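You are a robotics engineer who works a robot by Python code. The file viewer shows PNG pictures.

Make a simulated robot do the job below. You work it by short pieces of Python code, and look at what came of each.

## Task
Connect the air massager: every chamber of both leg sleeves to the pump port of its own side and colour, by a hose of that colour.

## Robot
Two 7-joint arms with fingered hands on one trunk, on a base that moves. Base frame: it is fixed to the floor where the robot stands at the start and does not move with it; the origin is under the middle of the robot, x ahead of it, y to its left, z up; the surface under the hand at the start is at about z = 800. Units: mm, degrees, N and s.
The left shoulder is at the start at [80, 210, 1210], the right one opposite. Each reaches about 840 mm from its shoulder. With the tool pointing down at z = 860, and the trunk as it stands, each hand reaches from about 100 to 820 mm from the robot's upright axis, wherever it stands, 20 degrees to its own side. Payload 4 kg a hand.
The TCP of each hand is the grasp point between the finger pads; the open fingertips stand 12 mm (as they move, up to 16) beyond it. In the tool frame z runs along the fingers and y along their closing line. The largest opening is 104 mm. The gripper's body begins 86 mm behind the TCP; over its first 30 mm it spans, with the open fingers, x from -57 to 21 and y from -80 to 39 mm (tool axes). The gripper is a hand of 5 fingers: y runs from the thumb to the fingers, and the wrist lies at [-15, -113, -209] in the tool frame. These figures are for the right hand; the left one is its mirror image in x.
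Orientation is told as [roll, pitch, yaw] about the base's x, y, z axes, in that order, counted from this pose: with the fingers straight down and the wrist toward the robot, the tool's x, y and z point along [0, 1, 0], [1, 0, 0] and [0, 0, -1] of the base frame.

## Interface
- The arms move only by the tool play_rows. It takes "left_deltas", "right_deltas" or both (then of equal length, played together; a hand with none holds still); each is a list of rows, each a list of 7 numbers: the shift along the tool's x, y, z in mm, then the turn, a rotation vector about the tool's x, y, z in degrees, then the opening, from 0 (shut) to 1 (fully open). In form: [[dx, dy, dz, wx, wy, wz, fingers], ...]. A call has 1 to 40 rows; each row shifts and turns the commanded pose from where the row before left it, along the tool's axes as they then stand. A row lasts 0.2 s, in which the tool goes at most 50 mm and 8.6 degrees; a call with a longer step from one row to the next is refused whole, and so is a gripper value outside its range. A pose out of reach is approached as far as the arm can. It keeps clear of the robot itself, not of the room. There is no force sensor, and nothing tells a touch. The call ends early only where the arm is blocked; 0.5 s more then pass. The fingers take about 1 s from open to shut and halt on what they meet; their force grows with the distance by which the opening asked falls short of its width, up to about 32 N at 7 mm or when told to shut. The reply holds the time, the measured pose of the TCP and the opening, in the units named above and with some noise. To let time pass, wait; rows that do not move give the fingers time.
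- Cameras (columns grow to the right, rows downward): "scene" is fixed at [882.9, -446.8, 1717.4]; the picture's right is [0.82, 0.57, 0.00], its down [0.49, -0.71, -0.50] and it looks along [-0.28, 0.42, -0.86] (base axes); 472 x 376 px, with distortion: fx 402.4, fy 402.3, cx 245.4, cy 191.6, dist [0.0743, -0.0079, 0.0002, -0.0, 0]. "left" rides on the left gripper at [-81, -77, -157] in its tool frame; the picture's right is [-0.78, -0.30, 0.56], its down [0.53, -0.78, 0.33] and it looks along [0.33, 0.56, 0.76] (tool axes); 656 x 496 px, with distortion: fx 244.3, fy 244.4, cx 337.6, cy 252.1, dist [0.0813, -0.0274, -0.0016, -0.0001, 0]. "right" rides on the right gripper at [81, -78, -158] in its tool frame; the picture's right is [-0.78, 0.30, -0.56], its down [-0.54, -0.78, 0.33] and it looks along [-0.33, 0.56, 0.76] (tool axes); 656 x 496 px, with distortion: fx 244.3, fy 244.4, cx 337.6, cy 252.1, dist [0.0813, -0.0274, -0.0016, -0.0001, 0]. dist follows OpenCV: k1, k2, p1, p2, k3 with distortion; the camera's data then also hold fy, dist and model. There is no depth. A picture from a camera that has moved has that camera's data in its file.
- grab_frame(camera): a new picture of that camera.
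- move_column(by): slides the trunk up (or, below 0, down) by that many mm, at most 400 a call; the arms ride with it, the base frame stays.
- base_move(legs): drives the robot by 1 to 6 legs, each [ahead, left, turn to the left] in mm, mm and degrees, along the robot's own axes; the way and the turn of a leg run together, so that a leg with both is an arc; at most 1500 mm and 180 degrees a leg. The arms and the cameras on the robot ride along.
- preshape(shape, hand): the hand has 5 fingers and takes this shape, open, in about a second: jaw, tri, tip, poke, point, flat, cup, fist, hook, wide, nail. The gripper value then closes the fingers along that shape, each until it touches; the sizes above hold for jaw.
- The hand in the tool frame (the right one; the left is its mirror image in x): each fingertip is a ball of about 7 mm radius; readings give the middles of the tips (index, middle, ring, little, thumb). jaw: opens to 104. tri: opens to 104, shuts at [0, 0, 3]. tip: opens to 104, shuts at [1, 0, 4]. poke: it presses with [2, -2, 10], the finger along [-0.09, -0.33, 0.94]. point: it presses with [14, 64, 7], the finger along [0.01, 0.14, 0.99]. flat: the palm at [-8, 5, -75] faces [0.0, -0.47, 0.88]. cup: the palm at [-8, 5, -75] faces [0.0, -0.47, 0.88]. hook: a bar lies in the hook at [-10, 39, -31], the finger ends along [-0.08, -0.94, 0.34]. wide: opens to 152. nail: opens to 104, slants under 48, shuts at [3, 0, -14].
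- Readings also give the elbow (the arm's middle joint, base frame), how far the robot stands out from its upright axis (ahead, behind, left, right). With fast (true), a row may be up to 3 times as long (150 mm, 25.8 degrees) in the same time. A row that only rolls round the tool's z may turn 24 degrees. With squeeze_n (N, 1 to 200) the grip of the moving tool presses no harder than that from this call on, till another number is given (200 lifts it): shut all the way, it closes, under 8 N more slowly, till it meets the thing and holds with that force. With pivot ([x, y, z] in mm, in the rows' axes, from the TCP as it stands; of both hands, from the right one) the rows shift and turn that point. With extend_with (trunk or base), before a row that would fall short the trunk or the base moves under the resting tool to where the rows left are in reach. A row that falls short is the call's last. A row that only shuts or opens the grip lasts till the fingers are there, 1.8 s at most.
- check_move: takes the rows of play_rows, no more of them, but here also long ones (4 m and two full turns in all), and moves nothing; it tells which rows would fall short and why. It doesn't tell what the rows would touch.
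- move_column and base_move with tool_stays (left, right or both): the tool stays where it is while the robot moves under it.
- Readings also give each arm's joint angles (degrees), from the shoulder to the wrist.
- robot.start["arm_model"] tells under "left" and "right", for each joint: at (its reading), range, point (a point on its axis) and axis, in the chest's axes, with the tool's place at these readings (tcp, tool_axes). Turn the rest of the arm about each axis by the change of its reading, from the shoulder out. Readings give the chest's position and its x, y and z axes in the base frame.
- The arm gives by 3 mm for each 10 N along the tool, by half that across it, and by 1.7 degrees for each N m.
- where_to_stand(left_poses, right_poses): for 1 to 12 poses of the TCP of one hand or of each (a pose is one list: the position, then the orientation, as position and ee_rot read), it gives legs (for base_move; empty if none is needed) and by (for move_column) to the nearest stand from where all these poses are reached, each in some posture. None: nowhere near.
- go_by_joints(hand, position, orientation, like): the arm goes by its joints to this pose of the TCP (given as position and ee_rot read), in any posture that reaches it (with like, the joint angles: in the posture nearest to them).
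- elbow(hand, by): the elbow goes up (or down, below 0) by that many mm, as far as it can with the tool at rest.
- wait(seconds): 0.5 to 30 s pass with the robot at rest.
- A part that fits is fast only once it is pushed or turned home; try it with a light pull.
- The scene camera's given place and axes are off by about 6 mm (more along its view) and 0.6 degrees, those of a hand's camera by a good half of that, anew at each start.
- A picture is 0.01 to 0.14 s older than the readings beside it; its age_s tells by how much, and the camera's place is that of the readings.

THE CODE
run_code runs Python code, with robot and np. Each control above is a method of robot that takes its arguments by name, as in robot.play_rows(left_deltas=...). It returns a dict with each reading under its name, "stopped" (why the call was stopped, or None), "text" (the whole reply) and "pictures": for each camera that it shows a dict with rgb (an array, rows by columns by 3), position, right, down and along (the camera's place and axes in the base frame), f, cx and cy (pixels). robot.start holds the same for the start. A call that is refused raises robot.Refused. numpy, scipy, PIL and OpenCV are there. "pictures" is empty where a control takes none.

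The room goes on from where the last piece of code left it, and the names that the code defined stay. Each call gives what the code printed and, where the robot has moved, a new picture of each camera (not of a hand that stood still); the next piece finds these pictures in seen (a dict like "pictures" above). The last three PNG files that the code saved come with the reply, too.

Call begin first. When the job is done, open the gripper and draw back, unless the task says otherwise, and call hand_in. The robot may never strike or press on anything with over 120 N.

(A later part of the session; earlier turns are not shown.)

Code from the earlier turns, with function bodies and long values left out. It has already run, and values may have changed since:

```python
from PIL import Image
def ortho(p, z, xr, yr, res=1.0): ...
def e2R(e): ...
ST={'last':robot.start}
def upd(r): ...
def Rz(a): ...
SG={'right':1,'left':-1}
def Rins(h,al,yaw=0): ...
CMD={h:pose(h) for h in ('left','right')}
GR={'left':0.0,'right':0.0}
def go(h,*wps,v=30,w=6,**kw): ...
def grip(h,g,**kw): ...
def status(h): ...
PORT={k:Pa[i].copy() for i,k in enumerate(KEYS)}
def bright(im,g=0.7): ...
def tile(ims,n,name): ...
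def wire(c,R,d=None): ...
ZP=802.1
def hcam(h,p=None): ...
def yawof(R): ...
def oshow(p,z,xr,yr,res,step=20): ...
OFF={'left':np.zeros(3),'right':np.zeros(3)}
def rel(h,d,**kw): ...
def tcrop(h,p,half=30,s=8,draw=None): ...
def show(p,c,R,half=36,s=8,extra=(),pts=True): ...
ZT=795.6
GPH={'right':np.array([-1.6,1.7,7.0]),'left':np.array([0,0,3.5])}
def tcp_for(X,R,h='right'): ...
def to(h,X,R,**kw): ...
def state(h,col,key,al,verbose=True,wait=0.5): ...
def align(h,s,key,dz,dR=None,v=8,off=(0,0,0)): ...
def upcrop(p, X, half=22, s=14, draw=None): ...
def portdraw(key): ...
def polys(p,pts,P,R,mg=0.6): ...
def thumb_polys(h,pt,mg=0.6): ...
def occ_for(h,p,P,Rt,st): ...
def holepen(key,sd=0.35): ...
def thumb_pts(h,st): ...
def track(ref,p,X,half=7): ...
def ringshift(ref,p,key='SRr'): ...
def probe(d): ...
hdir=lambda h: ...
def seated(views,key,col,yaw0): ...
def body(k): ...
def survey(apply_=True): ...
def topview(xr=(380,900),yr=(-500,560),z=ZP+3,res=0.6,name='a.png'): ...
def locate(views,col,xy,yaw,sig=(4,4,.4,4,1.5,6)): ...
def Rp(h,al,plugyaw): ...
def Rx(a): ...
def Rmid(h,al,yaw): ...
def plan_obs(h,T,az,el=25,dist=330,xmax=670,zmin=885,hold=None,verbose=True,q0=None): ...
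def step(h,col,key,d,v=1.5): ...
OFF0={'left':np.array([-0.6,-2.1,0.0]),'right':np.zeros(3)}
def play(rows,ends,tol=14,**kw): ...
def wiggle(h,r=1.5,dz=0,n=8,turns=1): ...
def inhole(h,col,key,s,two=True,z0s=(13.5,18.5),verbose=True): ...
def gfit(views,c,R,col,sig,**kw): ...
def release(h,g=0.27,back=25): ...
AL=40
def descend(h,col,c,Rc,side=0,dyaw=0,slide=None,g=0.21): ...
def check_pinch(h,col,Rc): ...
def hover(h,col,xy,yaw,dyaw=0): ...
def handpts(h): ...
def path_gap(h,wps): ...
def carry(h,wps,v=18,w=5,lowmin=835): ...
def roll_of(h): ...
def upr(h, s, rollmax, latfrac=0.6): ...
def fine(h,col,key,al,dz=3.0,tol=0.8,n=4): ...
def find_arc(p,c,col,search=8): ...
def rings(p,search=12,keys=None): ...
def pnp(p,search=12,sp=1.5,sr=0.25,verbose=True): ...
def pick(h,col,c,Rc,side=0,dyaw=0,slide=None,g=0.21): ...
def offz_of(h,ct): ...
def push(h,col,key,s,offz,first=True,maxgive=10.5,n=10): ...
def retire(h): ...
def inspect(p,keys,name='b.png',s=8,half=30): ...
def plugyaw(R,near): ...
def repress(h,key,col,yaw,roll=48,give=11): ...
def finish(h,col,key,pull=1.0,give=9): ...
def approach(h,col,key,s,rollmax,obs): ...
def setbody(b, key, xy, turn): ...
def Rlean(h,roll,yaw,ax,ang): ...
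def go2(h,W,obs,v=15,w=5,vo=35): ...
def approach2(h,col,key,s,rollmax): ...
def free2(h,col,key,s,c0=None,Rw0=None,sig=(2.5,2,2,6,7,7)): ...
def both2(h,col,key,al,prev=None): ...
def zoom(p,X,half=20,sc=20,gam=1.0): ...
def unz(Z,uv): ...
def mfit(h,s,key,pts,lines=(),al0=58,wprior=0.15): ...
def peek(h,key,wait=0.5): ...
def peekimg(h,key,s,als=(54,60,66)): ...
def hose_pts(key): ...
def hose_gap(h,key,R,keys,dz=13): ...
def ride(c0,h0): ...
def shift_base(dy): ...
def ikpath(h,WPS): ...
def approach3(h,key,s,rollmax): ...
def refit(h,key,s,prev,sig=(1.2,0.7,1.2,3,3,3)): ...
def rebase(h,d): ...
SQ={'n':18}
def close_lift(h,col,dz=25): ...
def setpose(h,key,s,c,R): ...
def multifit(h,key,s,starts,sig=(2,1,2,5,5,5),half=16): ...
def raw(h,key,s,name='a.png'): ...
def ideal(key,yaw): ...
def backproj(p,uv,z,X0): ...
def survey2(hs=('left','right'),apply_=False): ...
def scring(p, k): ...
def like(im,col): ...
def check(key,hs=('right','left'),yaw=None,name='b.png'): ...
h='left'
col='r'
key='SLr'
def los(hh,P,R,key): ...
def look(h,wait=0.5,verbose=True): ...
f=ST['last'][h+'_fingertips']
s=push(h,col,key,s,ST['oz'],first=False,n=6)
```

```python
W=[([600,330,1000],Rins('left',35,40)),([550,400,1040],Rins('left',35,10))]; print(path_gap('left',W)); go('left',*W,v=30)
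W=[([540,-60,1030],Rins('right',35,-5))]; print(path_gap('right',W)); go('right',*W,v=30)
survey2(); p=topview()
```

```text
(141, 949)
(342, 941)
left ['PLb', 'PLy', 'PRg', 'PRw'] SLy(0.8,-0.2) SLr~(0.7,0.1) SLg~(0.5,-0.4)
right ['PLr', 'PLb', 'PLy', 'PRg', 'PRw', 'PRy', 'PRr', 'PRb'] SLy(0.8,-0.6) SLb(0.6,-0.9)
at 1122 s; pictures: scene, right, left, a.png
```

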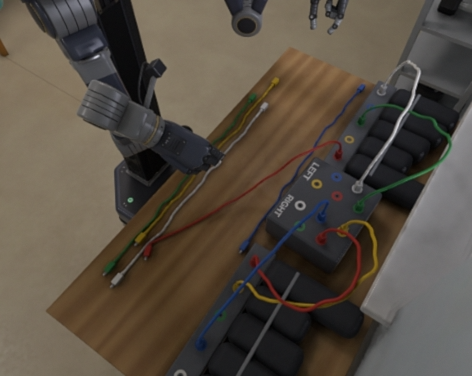

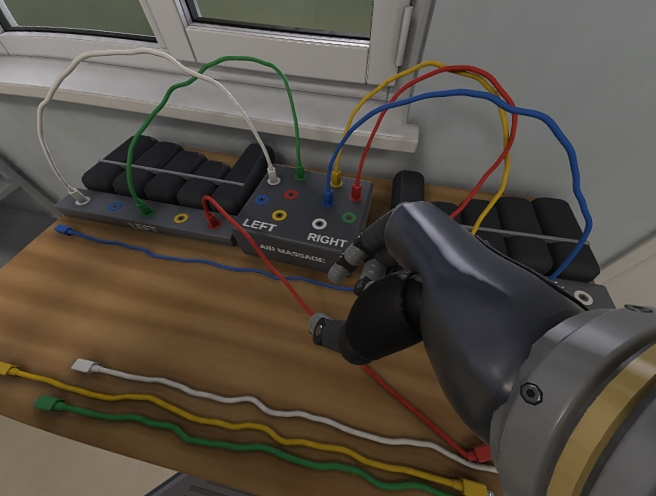

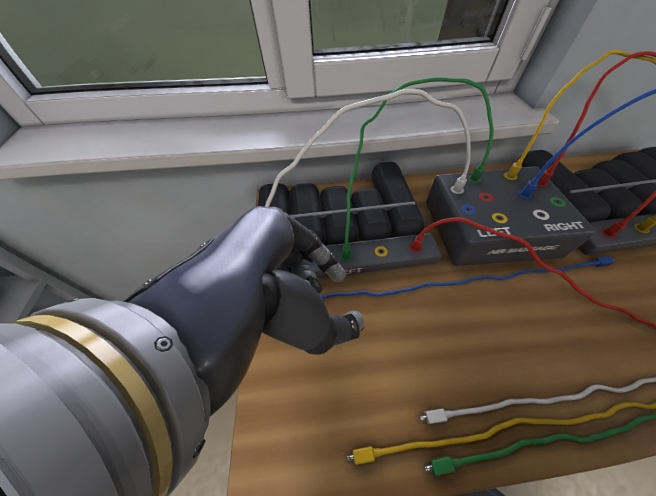

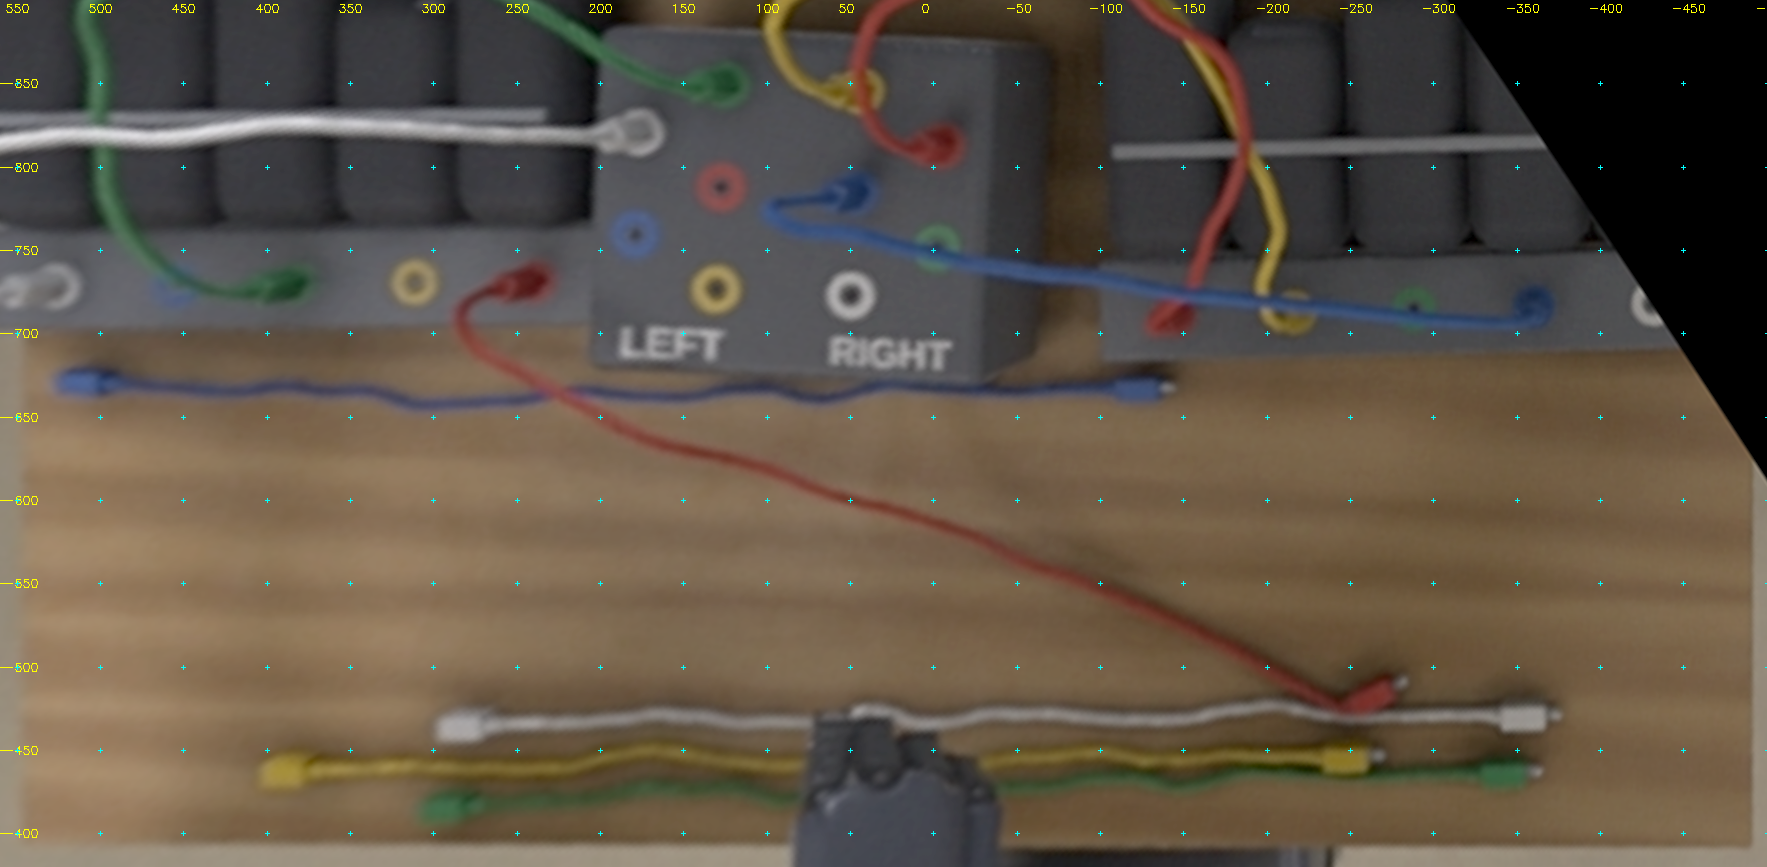

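```python
setbody('SL','SLg',PORT['SLg'][:2]+[0.6,-0.4],-0.27)
h='right'; col='r'; key='PLr'
def hose_x(p,y,x0,col,w=25,z=ZT+3.5):
    xr=(x0-w,x0+w); yr=(y-3,y+3); im=ortho(p,z,xr,yr,0.25); L=like(im,col).mean(1); xs=xr[1]-0.25*(np.arange(len(L))+0.5); L=np.clip(L-0.5*L.max(),0,None)
    return float((L*xs).sum()/L.sum())
def draghose(h,col,x0,y,yaw0,path,yaw1,lift=3,w=18):
    GR[h]=0.2
    go(h,(tcp_for([x0,y,960],e2R([0,-5,0]),h),e2R([0,-5,yaw0+90*SG[h]])),v=35,w=7); p0=look(h,verbose=False)
    x=hose_x(p0,y,x0,col,w); print('hose at',x,y)
    R=Rp(h,AL,yaw0); X=np.array([x,y,ZT+8.5])
    to(h,X+[0,0,40],R,v=22); look(h,verbose=False); to(h,X,R,v=6); upd(robot.wait(seconds=0.5)); a=tcrop(h,hcam(h),40,6)
    grip(h,0,squeeze_n=8); b=tcrop(h,hcam(h),40,6); W=[]
    for i,d in enumerate(path):
        Ri=Rp(h,AL,yaw0+(yaw1-yaw0)*(i+1)/len(path)); W.append((tcp_for(X+np.r_[d,lift],Ri,h)-OFF[h],Ri))
    rel(h,[0,0,lift],v=4); go(h,*W,v=10); d_=tcrop(h,hcam(h),40,6)
    grip(h,0.21,squeeze_n=200); rel(h,[0,0,60],v=12); tile([a,b,d_],3,'b.png'); status(h)
draghose(h,col,516,-166,-112,[(45,5),(58,60)],-100)
go(h,([570,-60,1000],e2R([0,-5,0])),v=30,w=7); p=look(h)
Image.fromarray(oshow(p,ZP,(440,700),(-330,30),0.3)).save('a.png')
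```

```text
hose at 514.4658850565953 -166
right [ 573.8 -100.8  872.5] [-49.9   0.  -10. ] w 24.2 q [ -4.2  11.7 -19.2  96.  -53.6 -90.3   7.2] el [229.2 -51.2 911.8] err [1.38 1.13 0.95] [ 0.1  -0.02 -0.  ]
pnp right PLr PLb PLy PRg PRw SLy PLw~ PLg~ PRr~ PRb~ SLr~ shift [ 0.05  1.01 -1.09] rot [ 0.1  -0.03 -0.  ] rms 0.08
right true tcp [567.35 -58.18 999.64] [ 0.07 -5.28  0.38] off [-2.65  1.82 -0.36]
at 1139 s; pictures: scene, right, b.png, a.png
```

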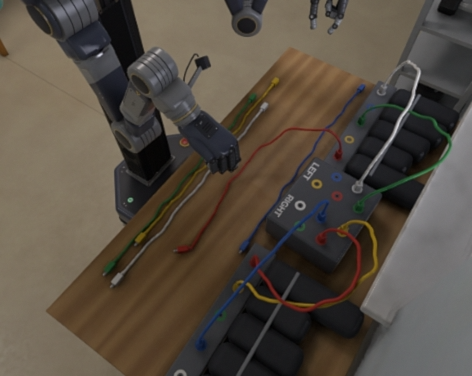

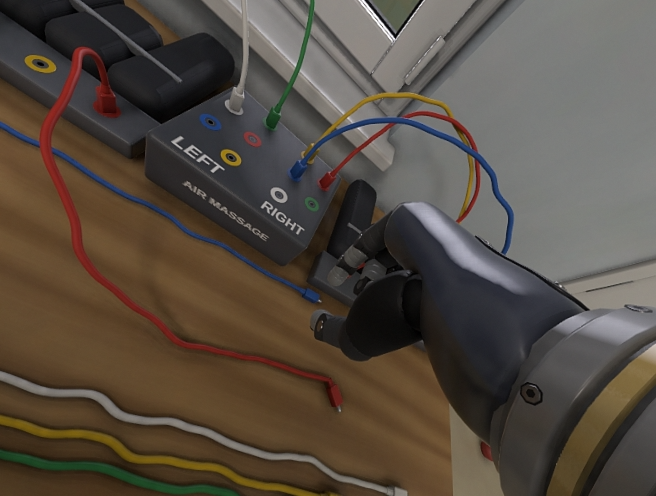

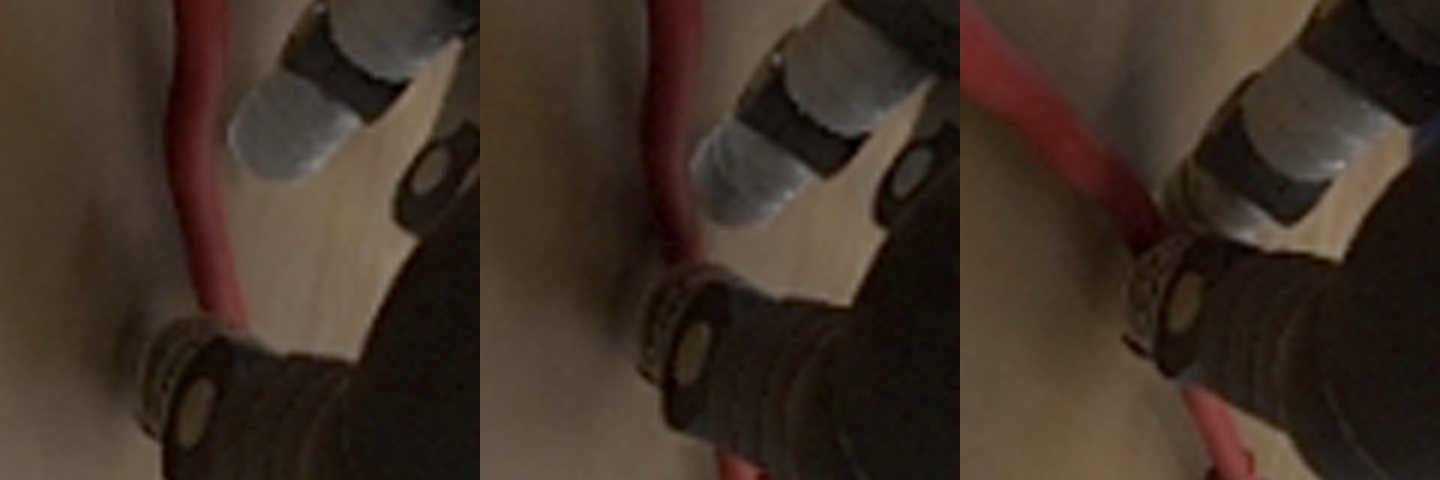

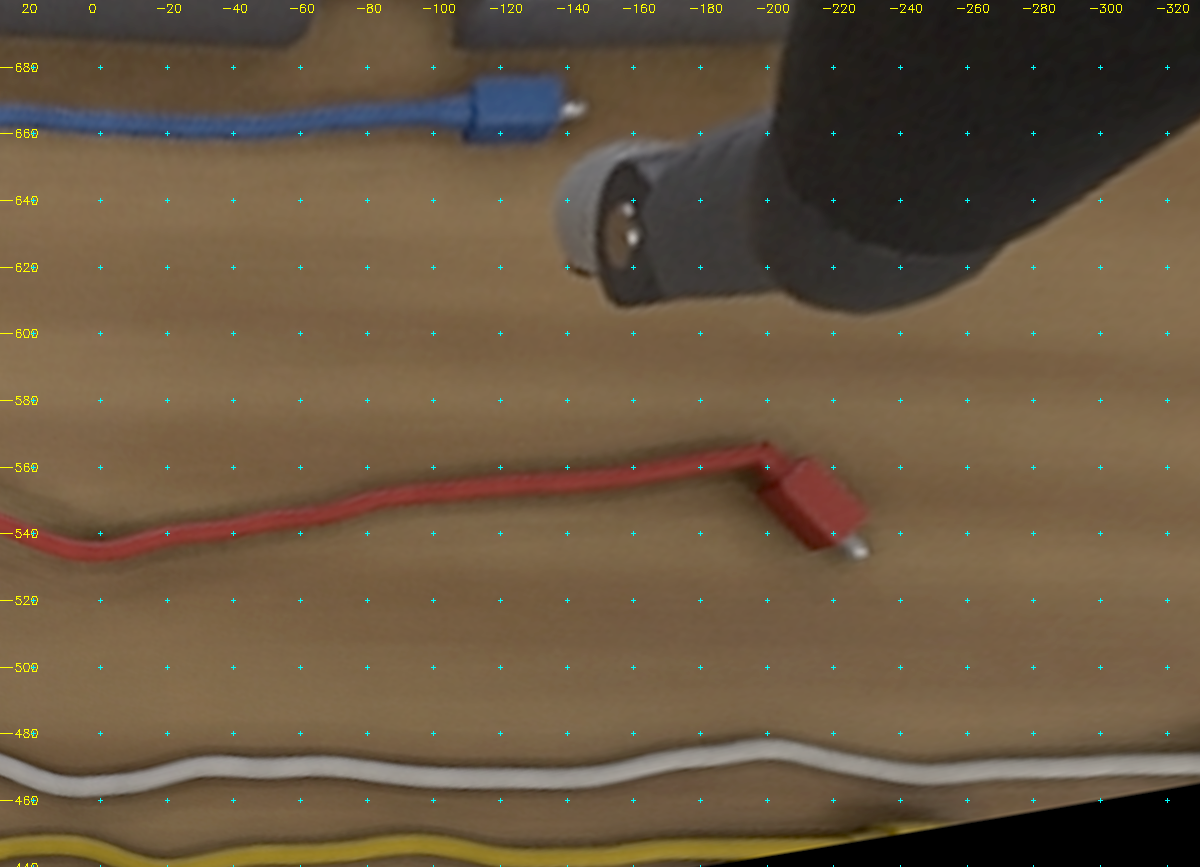

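```python
def reorient(h,col,xy,yaw0,yaw1,views=(),dJ=(0,0),roll=20):
    Ra=Rins(h,roll,yaw0+90*SG[h]); GR[h]=0.21
    W=[(tcp_for([xy[0]-5,xy[1]+5*SG[h],878],Ra,h),Ra)]; print(path_gap(h,W)); go(h,*W,v=25,w=7); p2=look(h,verbose=False)
    c,Rc=locate(list(views)+[p2],col,xy,yaw0,sig=(4,4,.4,4,1.5,8)); i0=show(p2,c,Rc,24,10)
    yw=yawof(Rc); yw=yaw0+(yw-yaw0+180)%360-180; Ra=Rins(h,roll,yw+90*SG[h]); a=Rz(yw)[:,0]; J=c-23.5*a
    X=c+1.0*a; X[2]=ZT+8.5
    to(h,X+[0,0,25],Ra,v=20); look(h,verbose=False); to(h,X,Ra,v=6); upd(robot.wait(seconds=0.5)); i1=tcrop(h,hcam(h),40,6)
    grip(h,0,squeeze_n=8); W=[]
    for t in np.linspace(0,1,5):
        y_=yw+t*(yaw1-yw); Xi=J+t*np.r_[dJ,0]+24.5*Rz(y_)[:,0]; Xi[2]=ZT+12.5; Ri=Rins(h,roll,y_+90*SG[h]); W.append((tcp_for(Xi,Ri,h)-OFF[h],Ri))
    go(h,*W,v=8,w=6); rel(h,[0,0,-3.5],v=3); i3=tcrop(h,hcam(h),40,6)
    grip(h,0.21,squeeze_n=200); rel(h,[0,0,45],v=10); tile([i0,i1,i3],3,'b.png')
    return (J+np.r_[dJ,0]+23.5*Rz(yaw1)[:,0])[:2]
xy=reorient(h,col,(548,-213),-137,-92,views=[p],dJ=(0,-8))
c,Rc=hover(h,col,xy,-92)
```

```text
(348, 939)
plug [ 549.1  -213.01  802.07] yaw -135.0 roll 0.5 pitch -0.1 (0.47, 0.0)
pnp right SRr~ SRy~ shift [ 0.08  2.47 -1.99] rot [ 0.3  -0.09 -0.18] rms 0.11
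right true tcp [ 567.16 -232.39  878.68] [-49.98   0.2   -1.53] off [3.61 3.63 0.07]
right [ 565.4 -234.9  881.1] [-50.2   0.   -1.9] w 23.2 q [ 11.5   2.9  -4.3 106.6 -38.3 -63.5 -20.1] el [182.4 -50.8 909.9] err [1.86 1.12 2.49] [-0.2   0.01  0.1 ]
plug [ 565.08 -230.35  802.65] yaw -90.9 roll 0.3 pitch 0.1 (0.65, 0.0)
at 1158 s; pictures: scene, right, b.png, a.png
```

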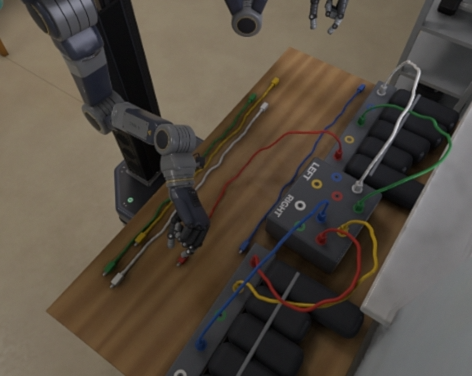

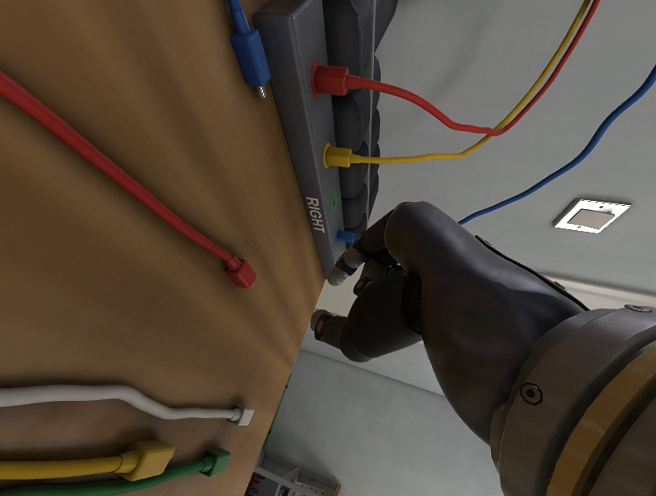

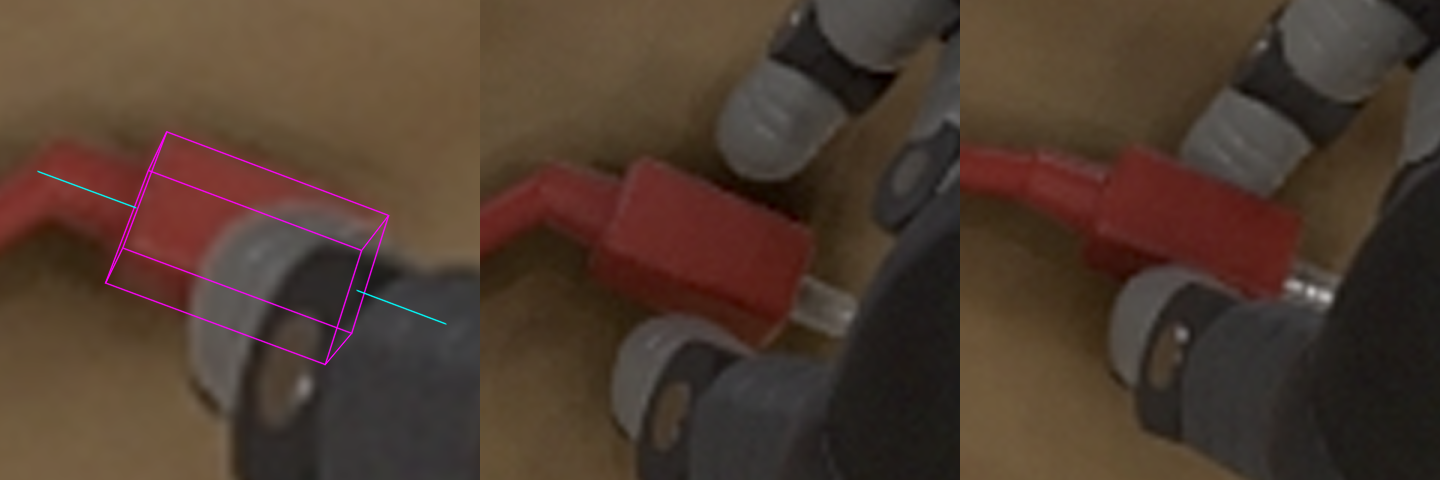

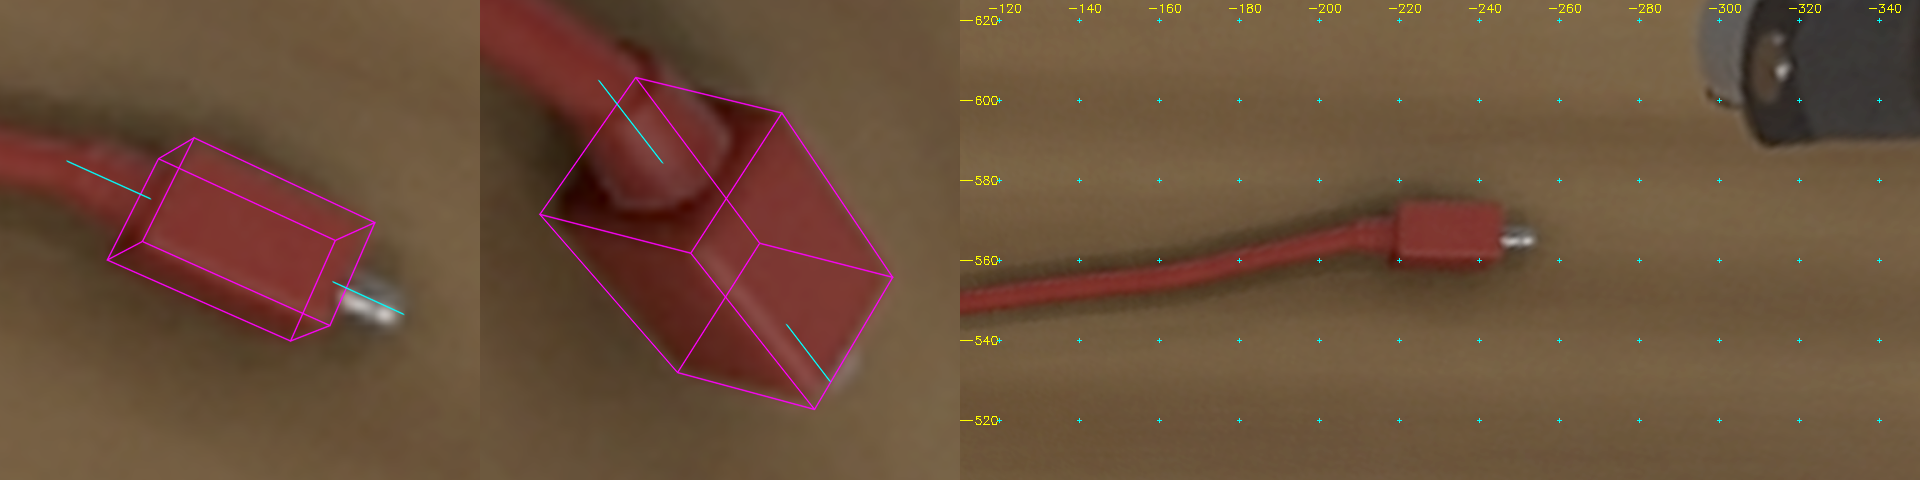

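```python
yaw=-66
Rh=Rins(h,44,yaw); hold=(tcp_for(PORT[key]+[0,0,20],Rh,h),Rh); print(hose_gap(h,key,Rh,['PRb','PLg','PLw']))
Po,Ro=plan_obs('left',PORT[key]+[0,0,12],az=138,el=20,dist=360,xmax=640,zmin=935,hold=hold,q0=np.array([23,5,-8,107,46,-60,10.]))
WPS=[((570,-222,900),Rp(h,AL,-91)),((635,-175,1080),Rmid(h,42,yaw)),((735,-30,1190),Rlean(h,36,yaw,[1,0,0],-40)),((812,72,1110),Rins(h,33,yaw)),((805,80,1010),Rins(h,36,yaw))]
assert ikpath(h,WPS)
SQ['n']=28
al=pick(h,col,c,Rc); status(h)
WPS[0]=(WPS[0][0],CMD[h][1])
carry(h,WPS,v=24,w=6)
f=ST['last'][h+'_fingertips']; print(f[0],f[4])
pr=hcam('left'); Image.fromarray(bright(pr['rgb'])).save('b.png'); print(path_gap('left',[(Po,Ro)]))
s=state(h,col,key,al+4,wait=0); Image.fromarray(s['img']).save('c.png')
```

```text
{'PRb': 28.5, 'PLg': 40.5, 'PLw': 36.4}
obs left [614. 251. 951.] [-54. -19.  11.] q [ 19.  -1. -12. 108.  52. -48.   2.] cost 7.5 dist 437 az 145 el 25 gap 98 low 933
(570, -222, 900) [-21.   5.  25. 109. -40. -67. -23.] 0.0 38.2
(635, -175, 1080) [ 14.   2. -20. 109. -95. -42.  61.] 0.0 37.7
(735, -30, 1190) [-31.  59.  11.  84. -71. -84.  46.] 0.0 30.7
(812, 72, 1110) [-40.  75.  41.  60. -69. -77.  72.] 0.0 37.6
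(805, 80, 1010) [-47.  64.  52.  66. -70. -64.  78.] 0.0 51.1
plug from pinch (along, across, up) [ 4.34 -1.11 -0.65] (0.53, 0.1) err [2.78 1.09 5.32] [-0.3  -0.19 -0.18]
plug from pinch (along, across, up) [ 3.71 -1.6  -0.84] (0.54, 0.0) err [0.81 0.93 5.92] [-0.4  -0.29  0.02]
held [ 3.6   0.11 -0.08] [28.67 10.53] (0.62, 0.6) [0.8, 9.7, 4.2] [1.7, -13.4, 3.7]
right [ 564.6 -225.1  833.8] [-50.    0.   -0.9] w 6.7 q [ 10.6  -1.1  -4.7 100.5 -42.5 -56.  -12.3] el [163.2 -42.4 911.6] err [0.31 1.93 4.22] [ 0.   -0.    0.02]
path gap, low 247 850
right [ 800.9   81.3 1020.7] [ 36.4   0.1 -66.1] w 5.8 q [-28.1  53.6  11.6  67.4 -43.2 -80.9  88.3] el [ 387.    60.5 1018.2] err [-0.83  0.89  4.1 ] [ 0.25 -0.32 -0.1 ]
[1.1, 9.8, 4.0] [-4.4, -12.6, 3.2]
(143, 955)
pnp right PLy PLw~ PLr~ PLb~ shift [ 0.92  0.11 -0.3 ] rot [ 0.07 -0.14 -0.02] rms 0.02
right true tcp [ 802.7    82.02 1020.62] [ 36.39   0.19 -66.16] off [0.96 1.61 4.02]
in hand [-0.83  1.65  9.68] [24.75  6.81] n [] | tip-port [ 17.44   1.94 109.84] axis [ 0.23 -0.02 -0.97] | err [-0.83  0.89  4.1 ] [ 0.25 -0.32 -0.1 ]
at 1175 s; pictures: scene, right, a.png, b.png, c.png
```

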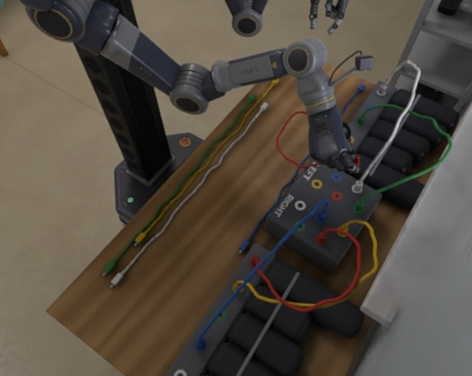

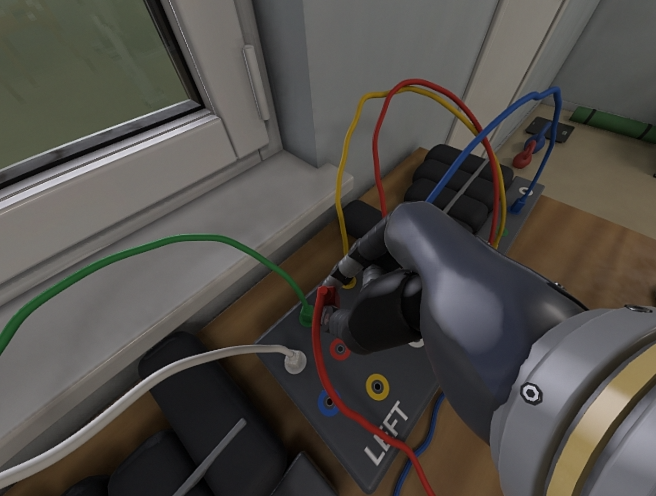

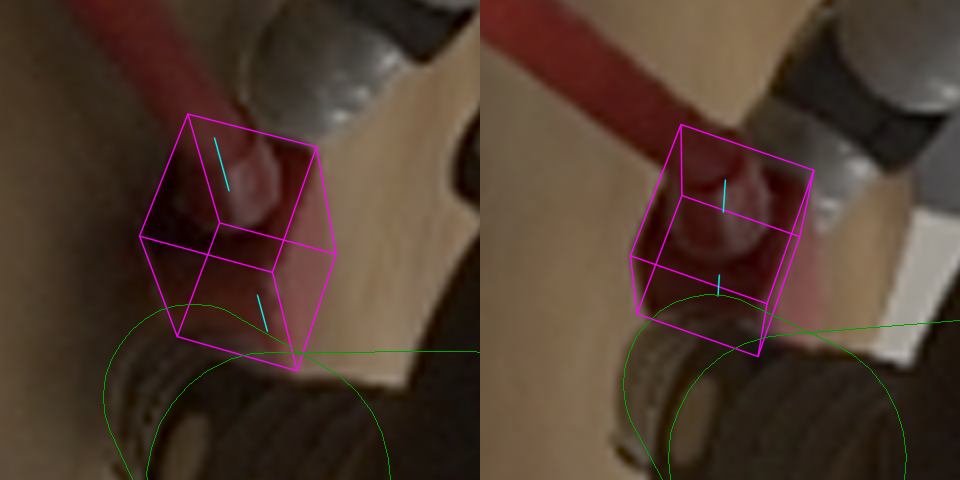

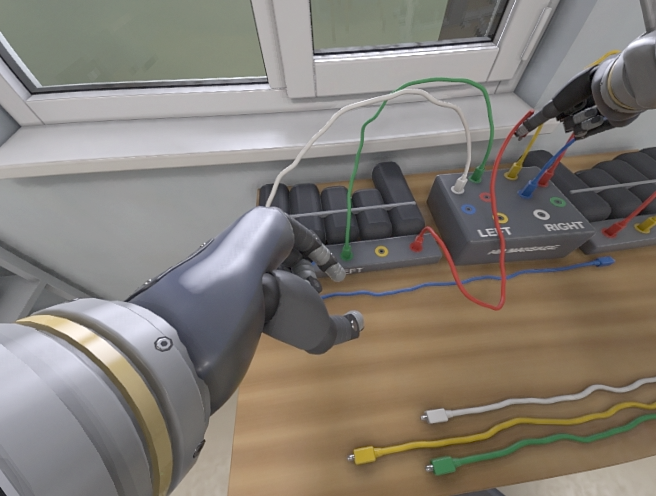

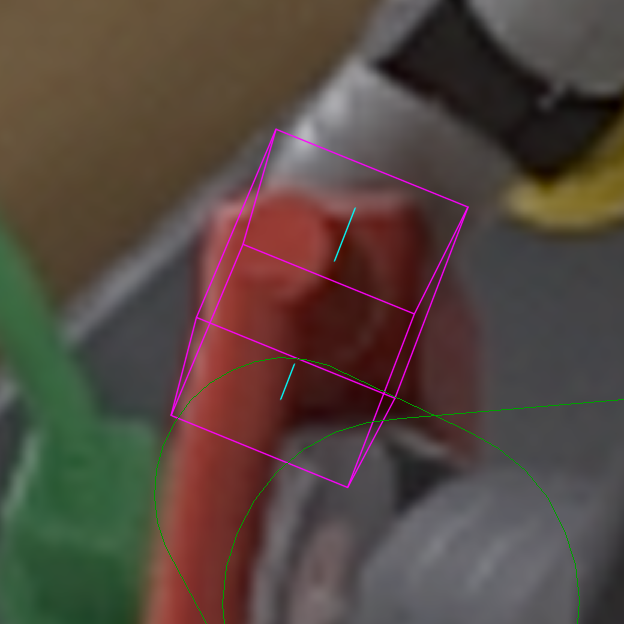

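```python
Po,Ro=plan_obs('left',PORT[key]+[0,0,12],az=132,el=20,dist=400,xmax=620,zmin=955,hold=hold,q0=np.array([19,-1,-12,108,52,-48,2.]))
Po=Po+[-5,35,0]; print(path_gap('left',[(Po,Ro)]))
Rh=Rins(h,38,yaw)
go2(h,[(tcp_for(PORT[key]+[0,0,45],Rh,h)-OFF[h],Rh)],[(Po,Ro)],v=10,vo=30)
s=peek(h,key); s=multifit(h,key,s,[(28,5),(36,12),(44,8),(52,12)],sig=(1.5,0.8,1.5,4,4,4))
X=s['cw']; tile(s['imgs'][:1]+[upcrop(s['po'],X-[0,0,10],20,12),upcrop(s['po'],X-[0,0,10],20,12,wire(s['cw'],s['Rw'])+portdraw(key))],3,'a.png')
```

```text
obs left [590. 294. 970.] [-53. -16.   6.] q [ 25.   3.  -7. 111.  58. -67.  -0.] cost 10.5 dist 487 az 140 el 26 gap 124 low 953
(211, 978)
pinch-port [ 0.61 -0.59 44.37] give [1.88 0.14 2.72] index [1.1, 9.8, 4.0] thumb [-4.4, -12.6, 3.2] e [ 37.92  -0.03 -66.06]
free fit: centre [ 2.77  1.43 45.82] axis [ 0.26 -0.07 -0.96] tip [ 8.58 -0.19 23.94] in hand [1.5  0.73 7.57] [25.93  9.7 ] (0.39, 0.1)
free fit: centre [ 2.68  1.16 46.07] axis [ 0.27 -0.17 -0.95] tip [ 8.8  -2.73 24.56] in hand [1.5  0.94 7.26] [27.35 15.38] (0.38, 0.0)
free fit: centre [ 0.69  0.13 40.02] axis [-0.05 -0.16 -0.99] tip [-0.45 -3.46 17.64] in hand [-3.98  1.07 10.66] [44.3   7.09] (0.35, 1.4)
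free fit: centre [ 0.45  0.09 40.88] axis [-0.11 -0.22 -0.97] tip [-1.96 -4.93 18.88] in hand [-3.64  1.02  9.83] [48.83  9.1 ] (0.34, 0.0)
best tip [ 8.58 -0.19 23.94] al 25.925943149695826 [0.425, 0.414, 0.397, 0.378]
at 1178 s; pictures: scene, right, left, a.png
```

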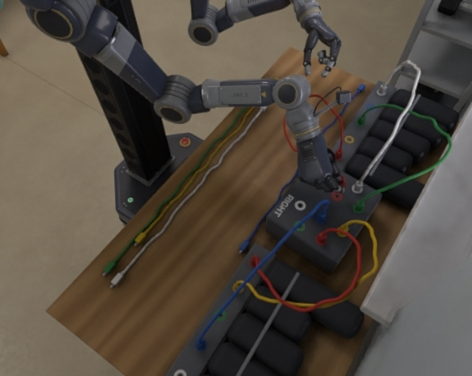

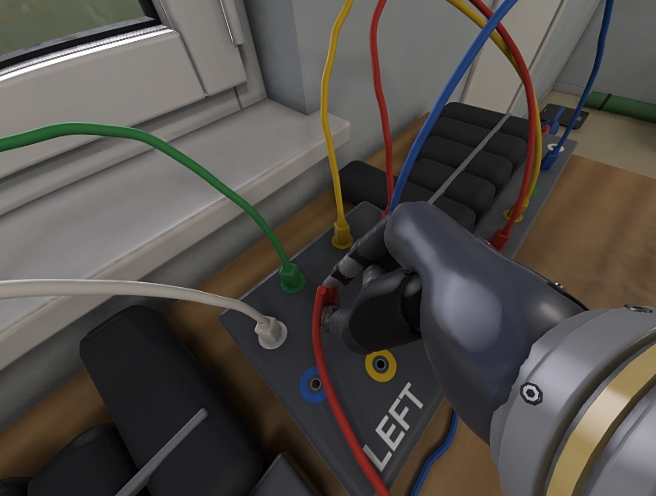

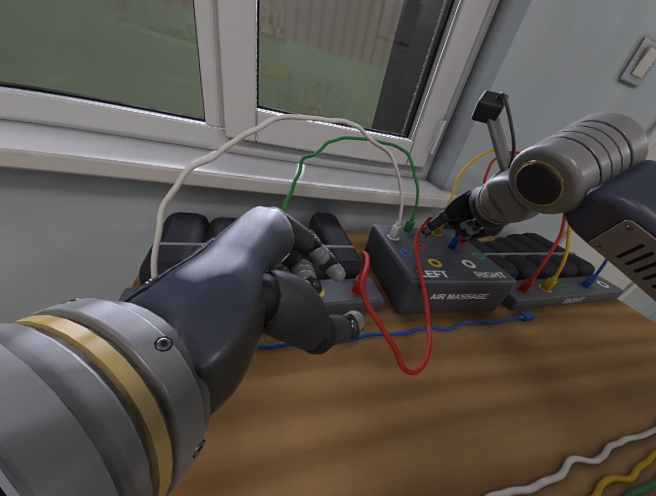

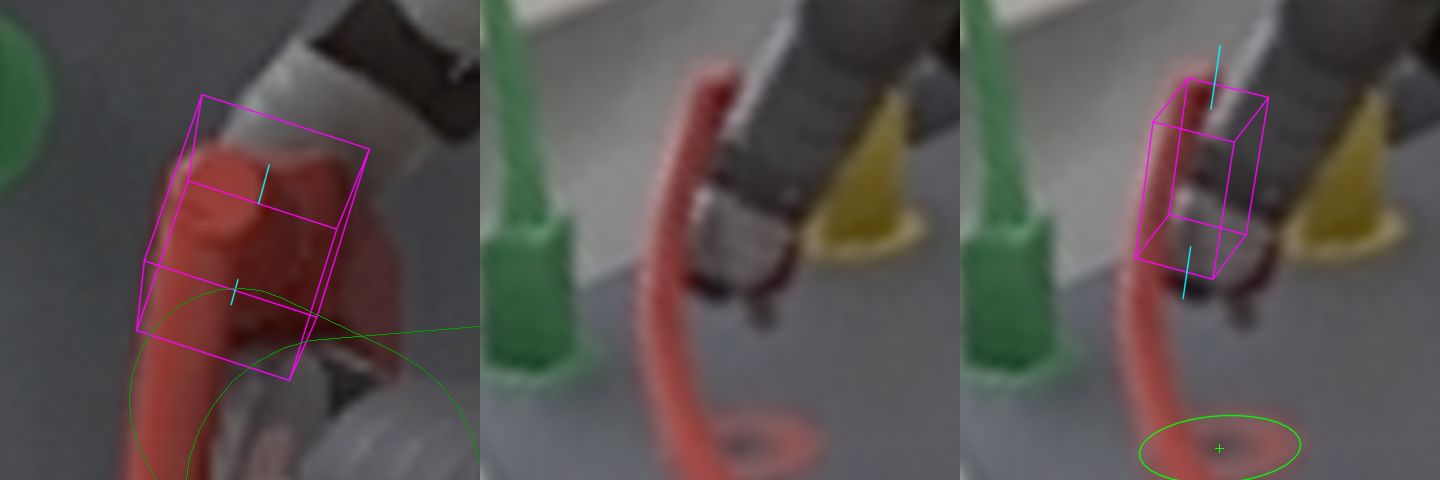

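```python
X=s['P']+s['Rt']@GPH[h]
za,Za=zoom(s['p'],X,20,20); zb,Zb=zoom(s['po'],X-[0,0,4],16,25,gam=0.9)
Image.fromarray(np.hstack([za,zb])).save('a.png')
```

```text
at 1178 s; pictures: a.png
```

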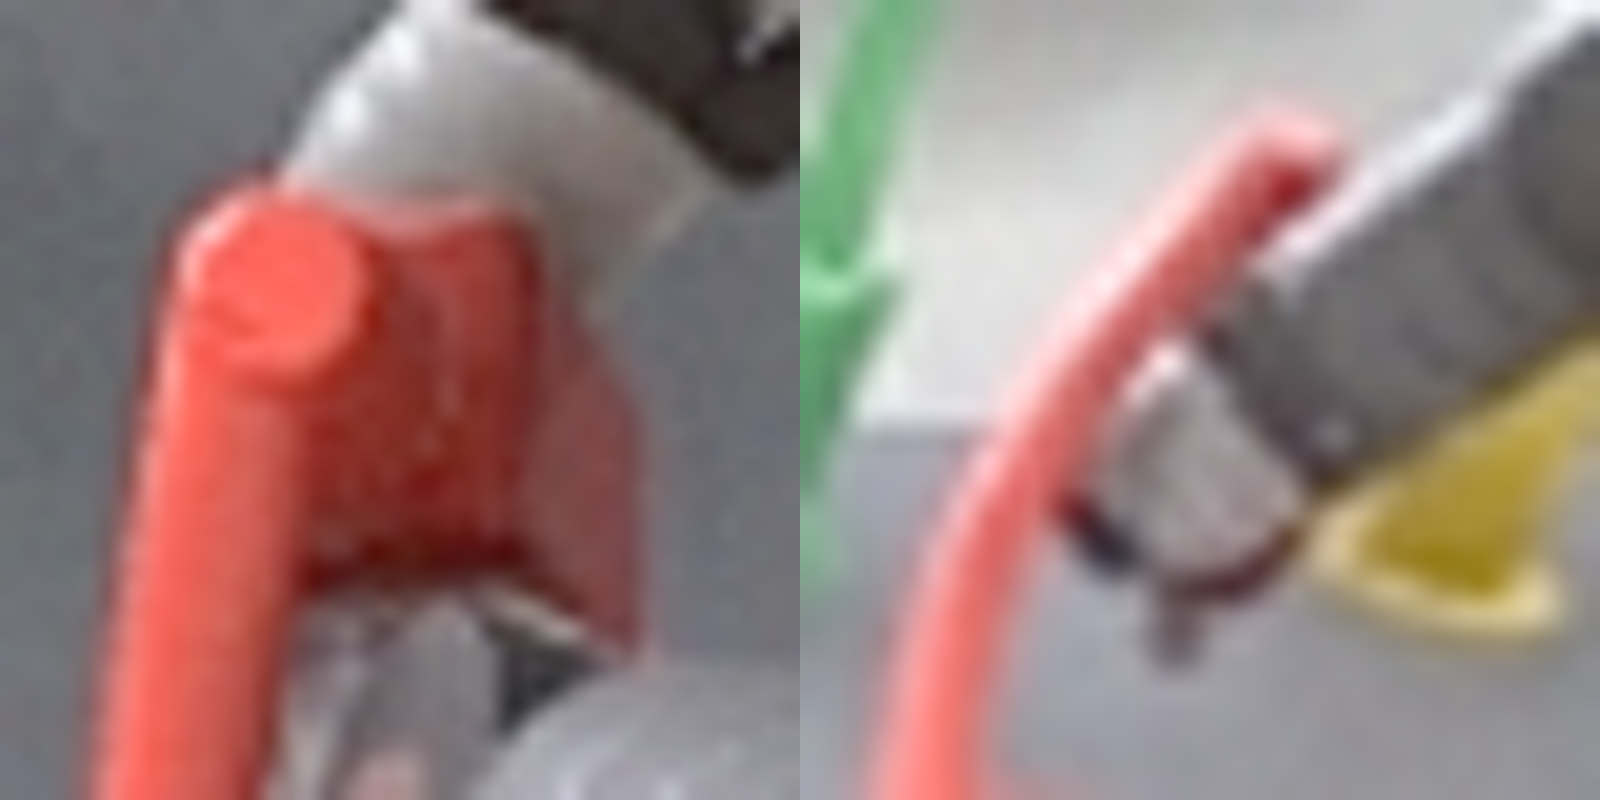

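```python
p,po=s['p'],s['po']
s=mfit(h,s,key,[(p,Za,(-12.5,6.3,6.3),(535,205)),(p,Za,(-12.5,-6.3,6.3),(515,540)),(p,Za,(12.5,6.3,6.3),(645,400)),(p,Za,(12.5,-6.3,6.3),(640,680)),(p,Za,(-23.5,0,0),(280,290)),
   (po,Zb,(22.3,0,0),(370,662)),(po,Zb,(-23.5,0,0),(495,155))],[],al0=46)
X=s['cw']; i0=s['imgs'][:1]+[upcrop(s['po'],X-[0,0,10],20,12,wire(s['cw'],s['Rw'])+portdraw(key))]
ST['oz']=offz_of(h,s['ct']); prev=s
align(h,s,key,4,upr(h,s,45,0.8),v=6)
s=peek(h,key); s=refit(h,key,s,prev,sig=(0.8,0.5,0.8,2,2,2)); OFF0[h]=s['P']-CMD[h][0]; print(ST['oz'],offz_of(h,s['ct'])); tile(i0+s['imgs'],3,'a.png')
```

```text
manual fit: centre [-0.15 -0.34 40.64] axis [ 0.   -0.24 -0.97] tip [-0.05 -5.72 18.59] in hand [-4.36  1.16  9.57] [43.33 12.59] res [-0.5  0.1 -0.   0.1  0.3 -1.5 -0.2  0.8  0.5 -0.1 -0.   0.5 -0.1 -0.5]
pinch-port [ 0.17 -1.6  29.03] give [ 1.8  -1.4   1.45] index [1.1, 9.8, 4.0] thumb [-4.4, -12.6, 3.2] e [ 43.39   9.82 -65.55]
free fit: centre [-0.17 -0.12 25.5 ] axis [ 0.01 -0.05 -1.  ] tip [-0.04 -1.16  2.83] in hand [-3.94  0.83  9.92] [44.19 12.35] (0.39, 0.0)
-3.725550634654349 -3.521336870329616
at 1181 s; pictures: scene, right, a.png
```

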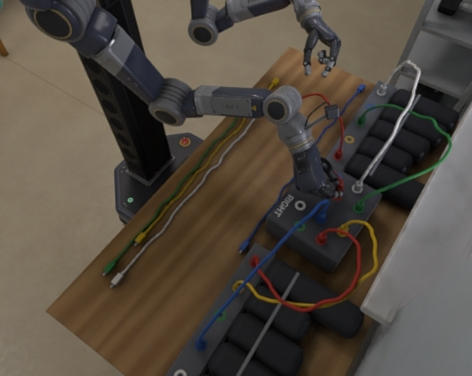

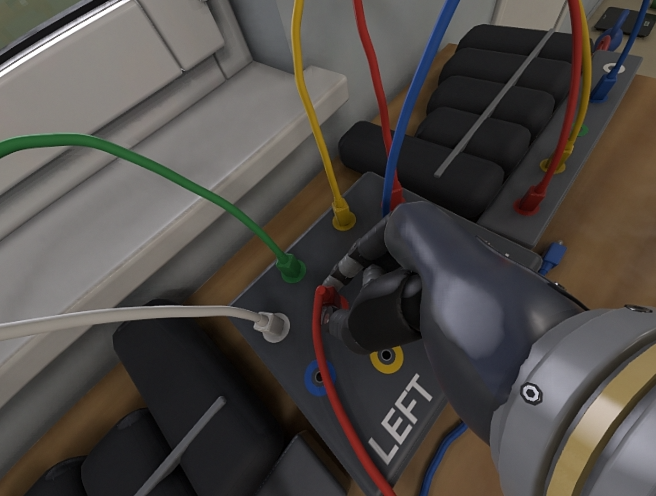

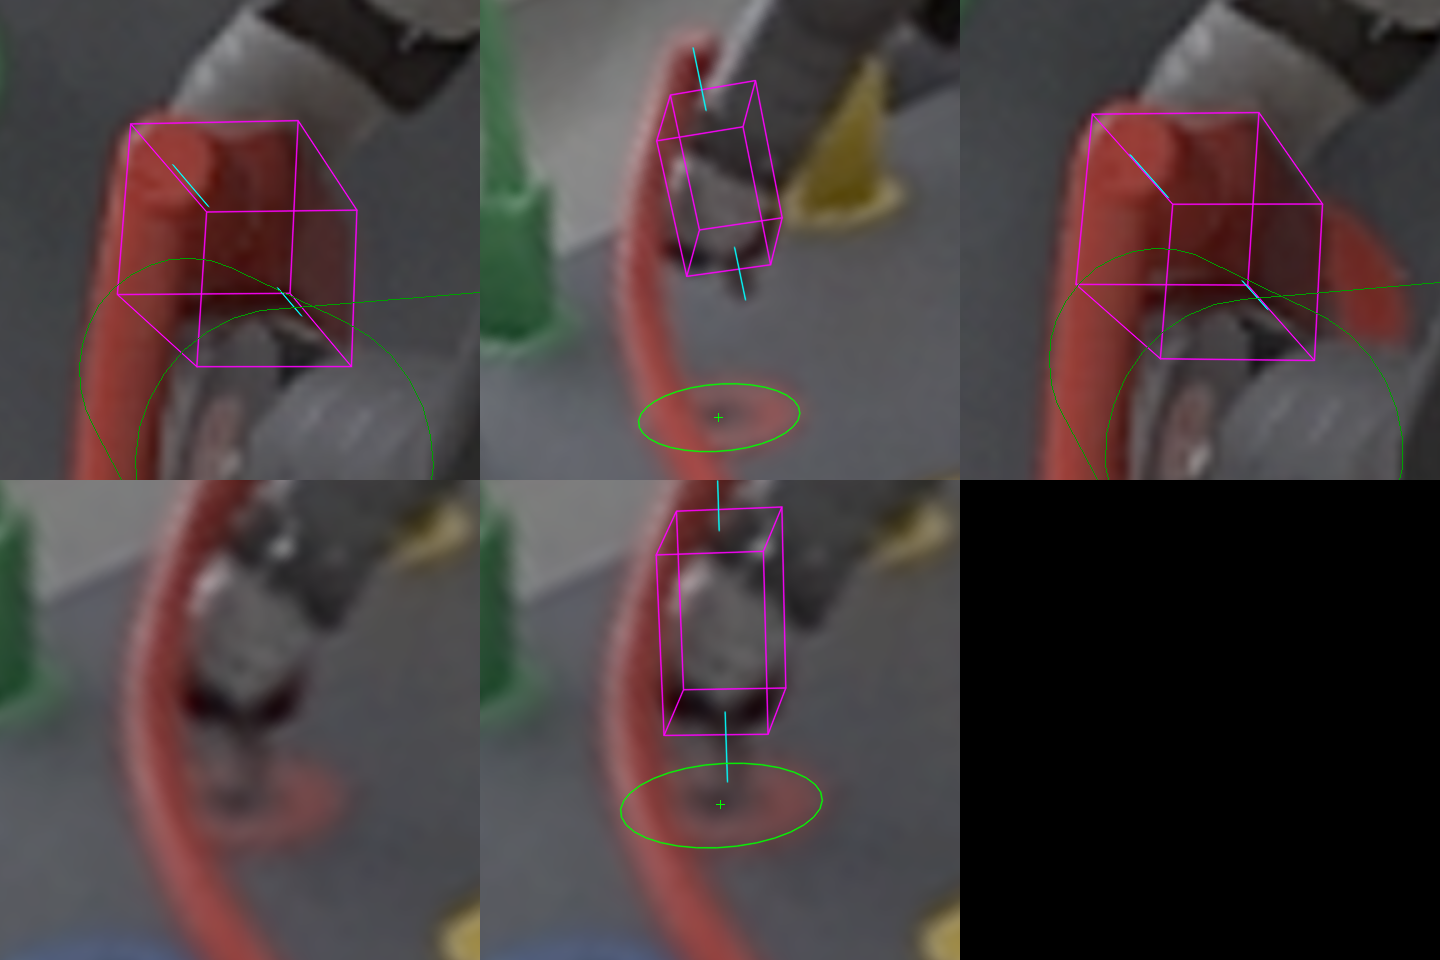

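```python
s=step(h,col,key,[0.2,0.9,-5.5],v=3); i1=s['himgs']; g=(s['cw']-PORT[key])[2]+ST['oz']-12.5; print(g)
if g<9.3 and s['push']<2.5:
    s=step(h,col,key,np.r_[np.clip(-0.7*(s['hc']-PORT[key])[:2],-1,1),-2.5],v=2)
    s=push(h,col,key,s,ST['oz'],first=False); status(h)
Image.fromarray(np.hstack(i1)).save('b.png')
```

```text
in hole: gap 7.2 centre [0.51 0.53] in hand [-3.73  1.27 10.57] cands [(0.39, 7.2), (0.389, 7.0)]
   pinch-port [ 0.14 -0.86 23.63] give [-0.23 -0.16  0.1 ]
7.401353650216411
in hole: gap 6.5 centre [ 0.57 -0.07] in hand [-3.84  0.69 10.17] cands [(0.371, 6.5), (0.371, 6.6)]
   pinch-port [ 0.74 -1.8  22.64] give [ 0.7  -0.72  1.6 ]
in hole: gap 1.7 centre [0.69 0.61] in hand [-6.53  2.72 13.1 ] cands [(0.335, 1.7), (0.335, 1.5)]
   pinch-port [ 0.24  0.04 22.06] give [0.59 1.04 2.01]
   depth by hand: gap 5.8
in hole: gap 10.2 centre [-2.15  1.49] in hand [-1.49 -0.96  5.51] cands [(0.332, 10.2), (0.313, -0.2)]
   pinch-port [-0.26 -0.31 21.1 ] give [0.54 1.12 4.54]
   depth by hand: gap 4.9
in hole: gap 10.1 centre [-1.53  1.94] in hand [-1.33 -1.34  5.06] cands [(0.341, 10.1), (0.326, -0.2)]
   pinch-port [ 0.66 -0.05 20.53] give [-0.03  2.41  5.47]
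   depth by hand: gap 4.3
in hole: gap -0.7 centre [1.65 0.94] in hand [-6.87  2.61 13.33] cands [(0.328, -0.7), (0.324, 8.2)]
   pinch-port [ 1.31  0.23 20.  ] give [-0.46  4.05  6.43]
   depth by hand: gap 3.8
in hole: gap 8.3 centre [-1.35  1.24] in hand [-1.48 -1.23  5.88] cands [(0.34, 8.3), (0.323, -0.3)]
   pinch-port [ 0.42 -0.95 19.43] give [-0.2   3.51  7.36]
   depth by hand: gap 3.2
in hole: gap 8.0 centre [-1.35  1.1 ] in hand [-1.17 -1.68  5.21] cands [(0.335, 8.0), (0.313, 1.1)]
   pinch-port [ 0.79 -1.28 18.41] give [-0.8   4.04  7.82]
   depth by hand: gap 2.2
in hole: gap 7.4 centre [-1.11  1.23] in hand [-1.26 -2.04  5.19] cands [(0.341, 7.4), (0.327, 2.0)]
   pinch-port [ 1.25 -1.45 17.77] give [-1.27  4.64  8.69]
   depth by hand: gap 1.5
in hole: gap 7.3 centre [-1.88  1.38] in hand [ 0.14 -3.31  2.46] cands [(0.343, 7.3), (0.33, 4.0)]
   pinch-port [ 1.6  -1.6  14.51] give [-1.68  5.35  6.94]
   depth by hand: gap -1.7
in hole: gap 7.1 centre [-1.77  1.3 ] in hand [ 0.21 -3.34  2.42] cands [(0.353, 7.1), (0.329, 1.9)]
   pinch-port [ 1.71 -1.7  14.29] give [-1.59  5.25  8.21]
   depth by hand: gap -1.9
HOME
right [793.7  78.1 902.3] [ 44.   10.  -65.1] w 2.6 q [-27.1  38.1  16.   68.3 -33.6 -62.9  98.5] el [334.1  35.7 961.8] err [-0.22  5.45 11.61] [ 0.22 -0.46  0.33]
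at 1194 s; pictures: scene, right, a.png, b.png
```

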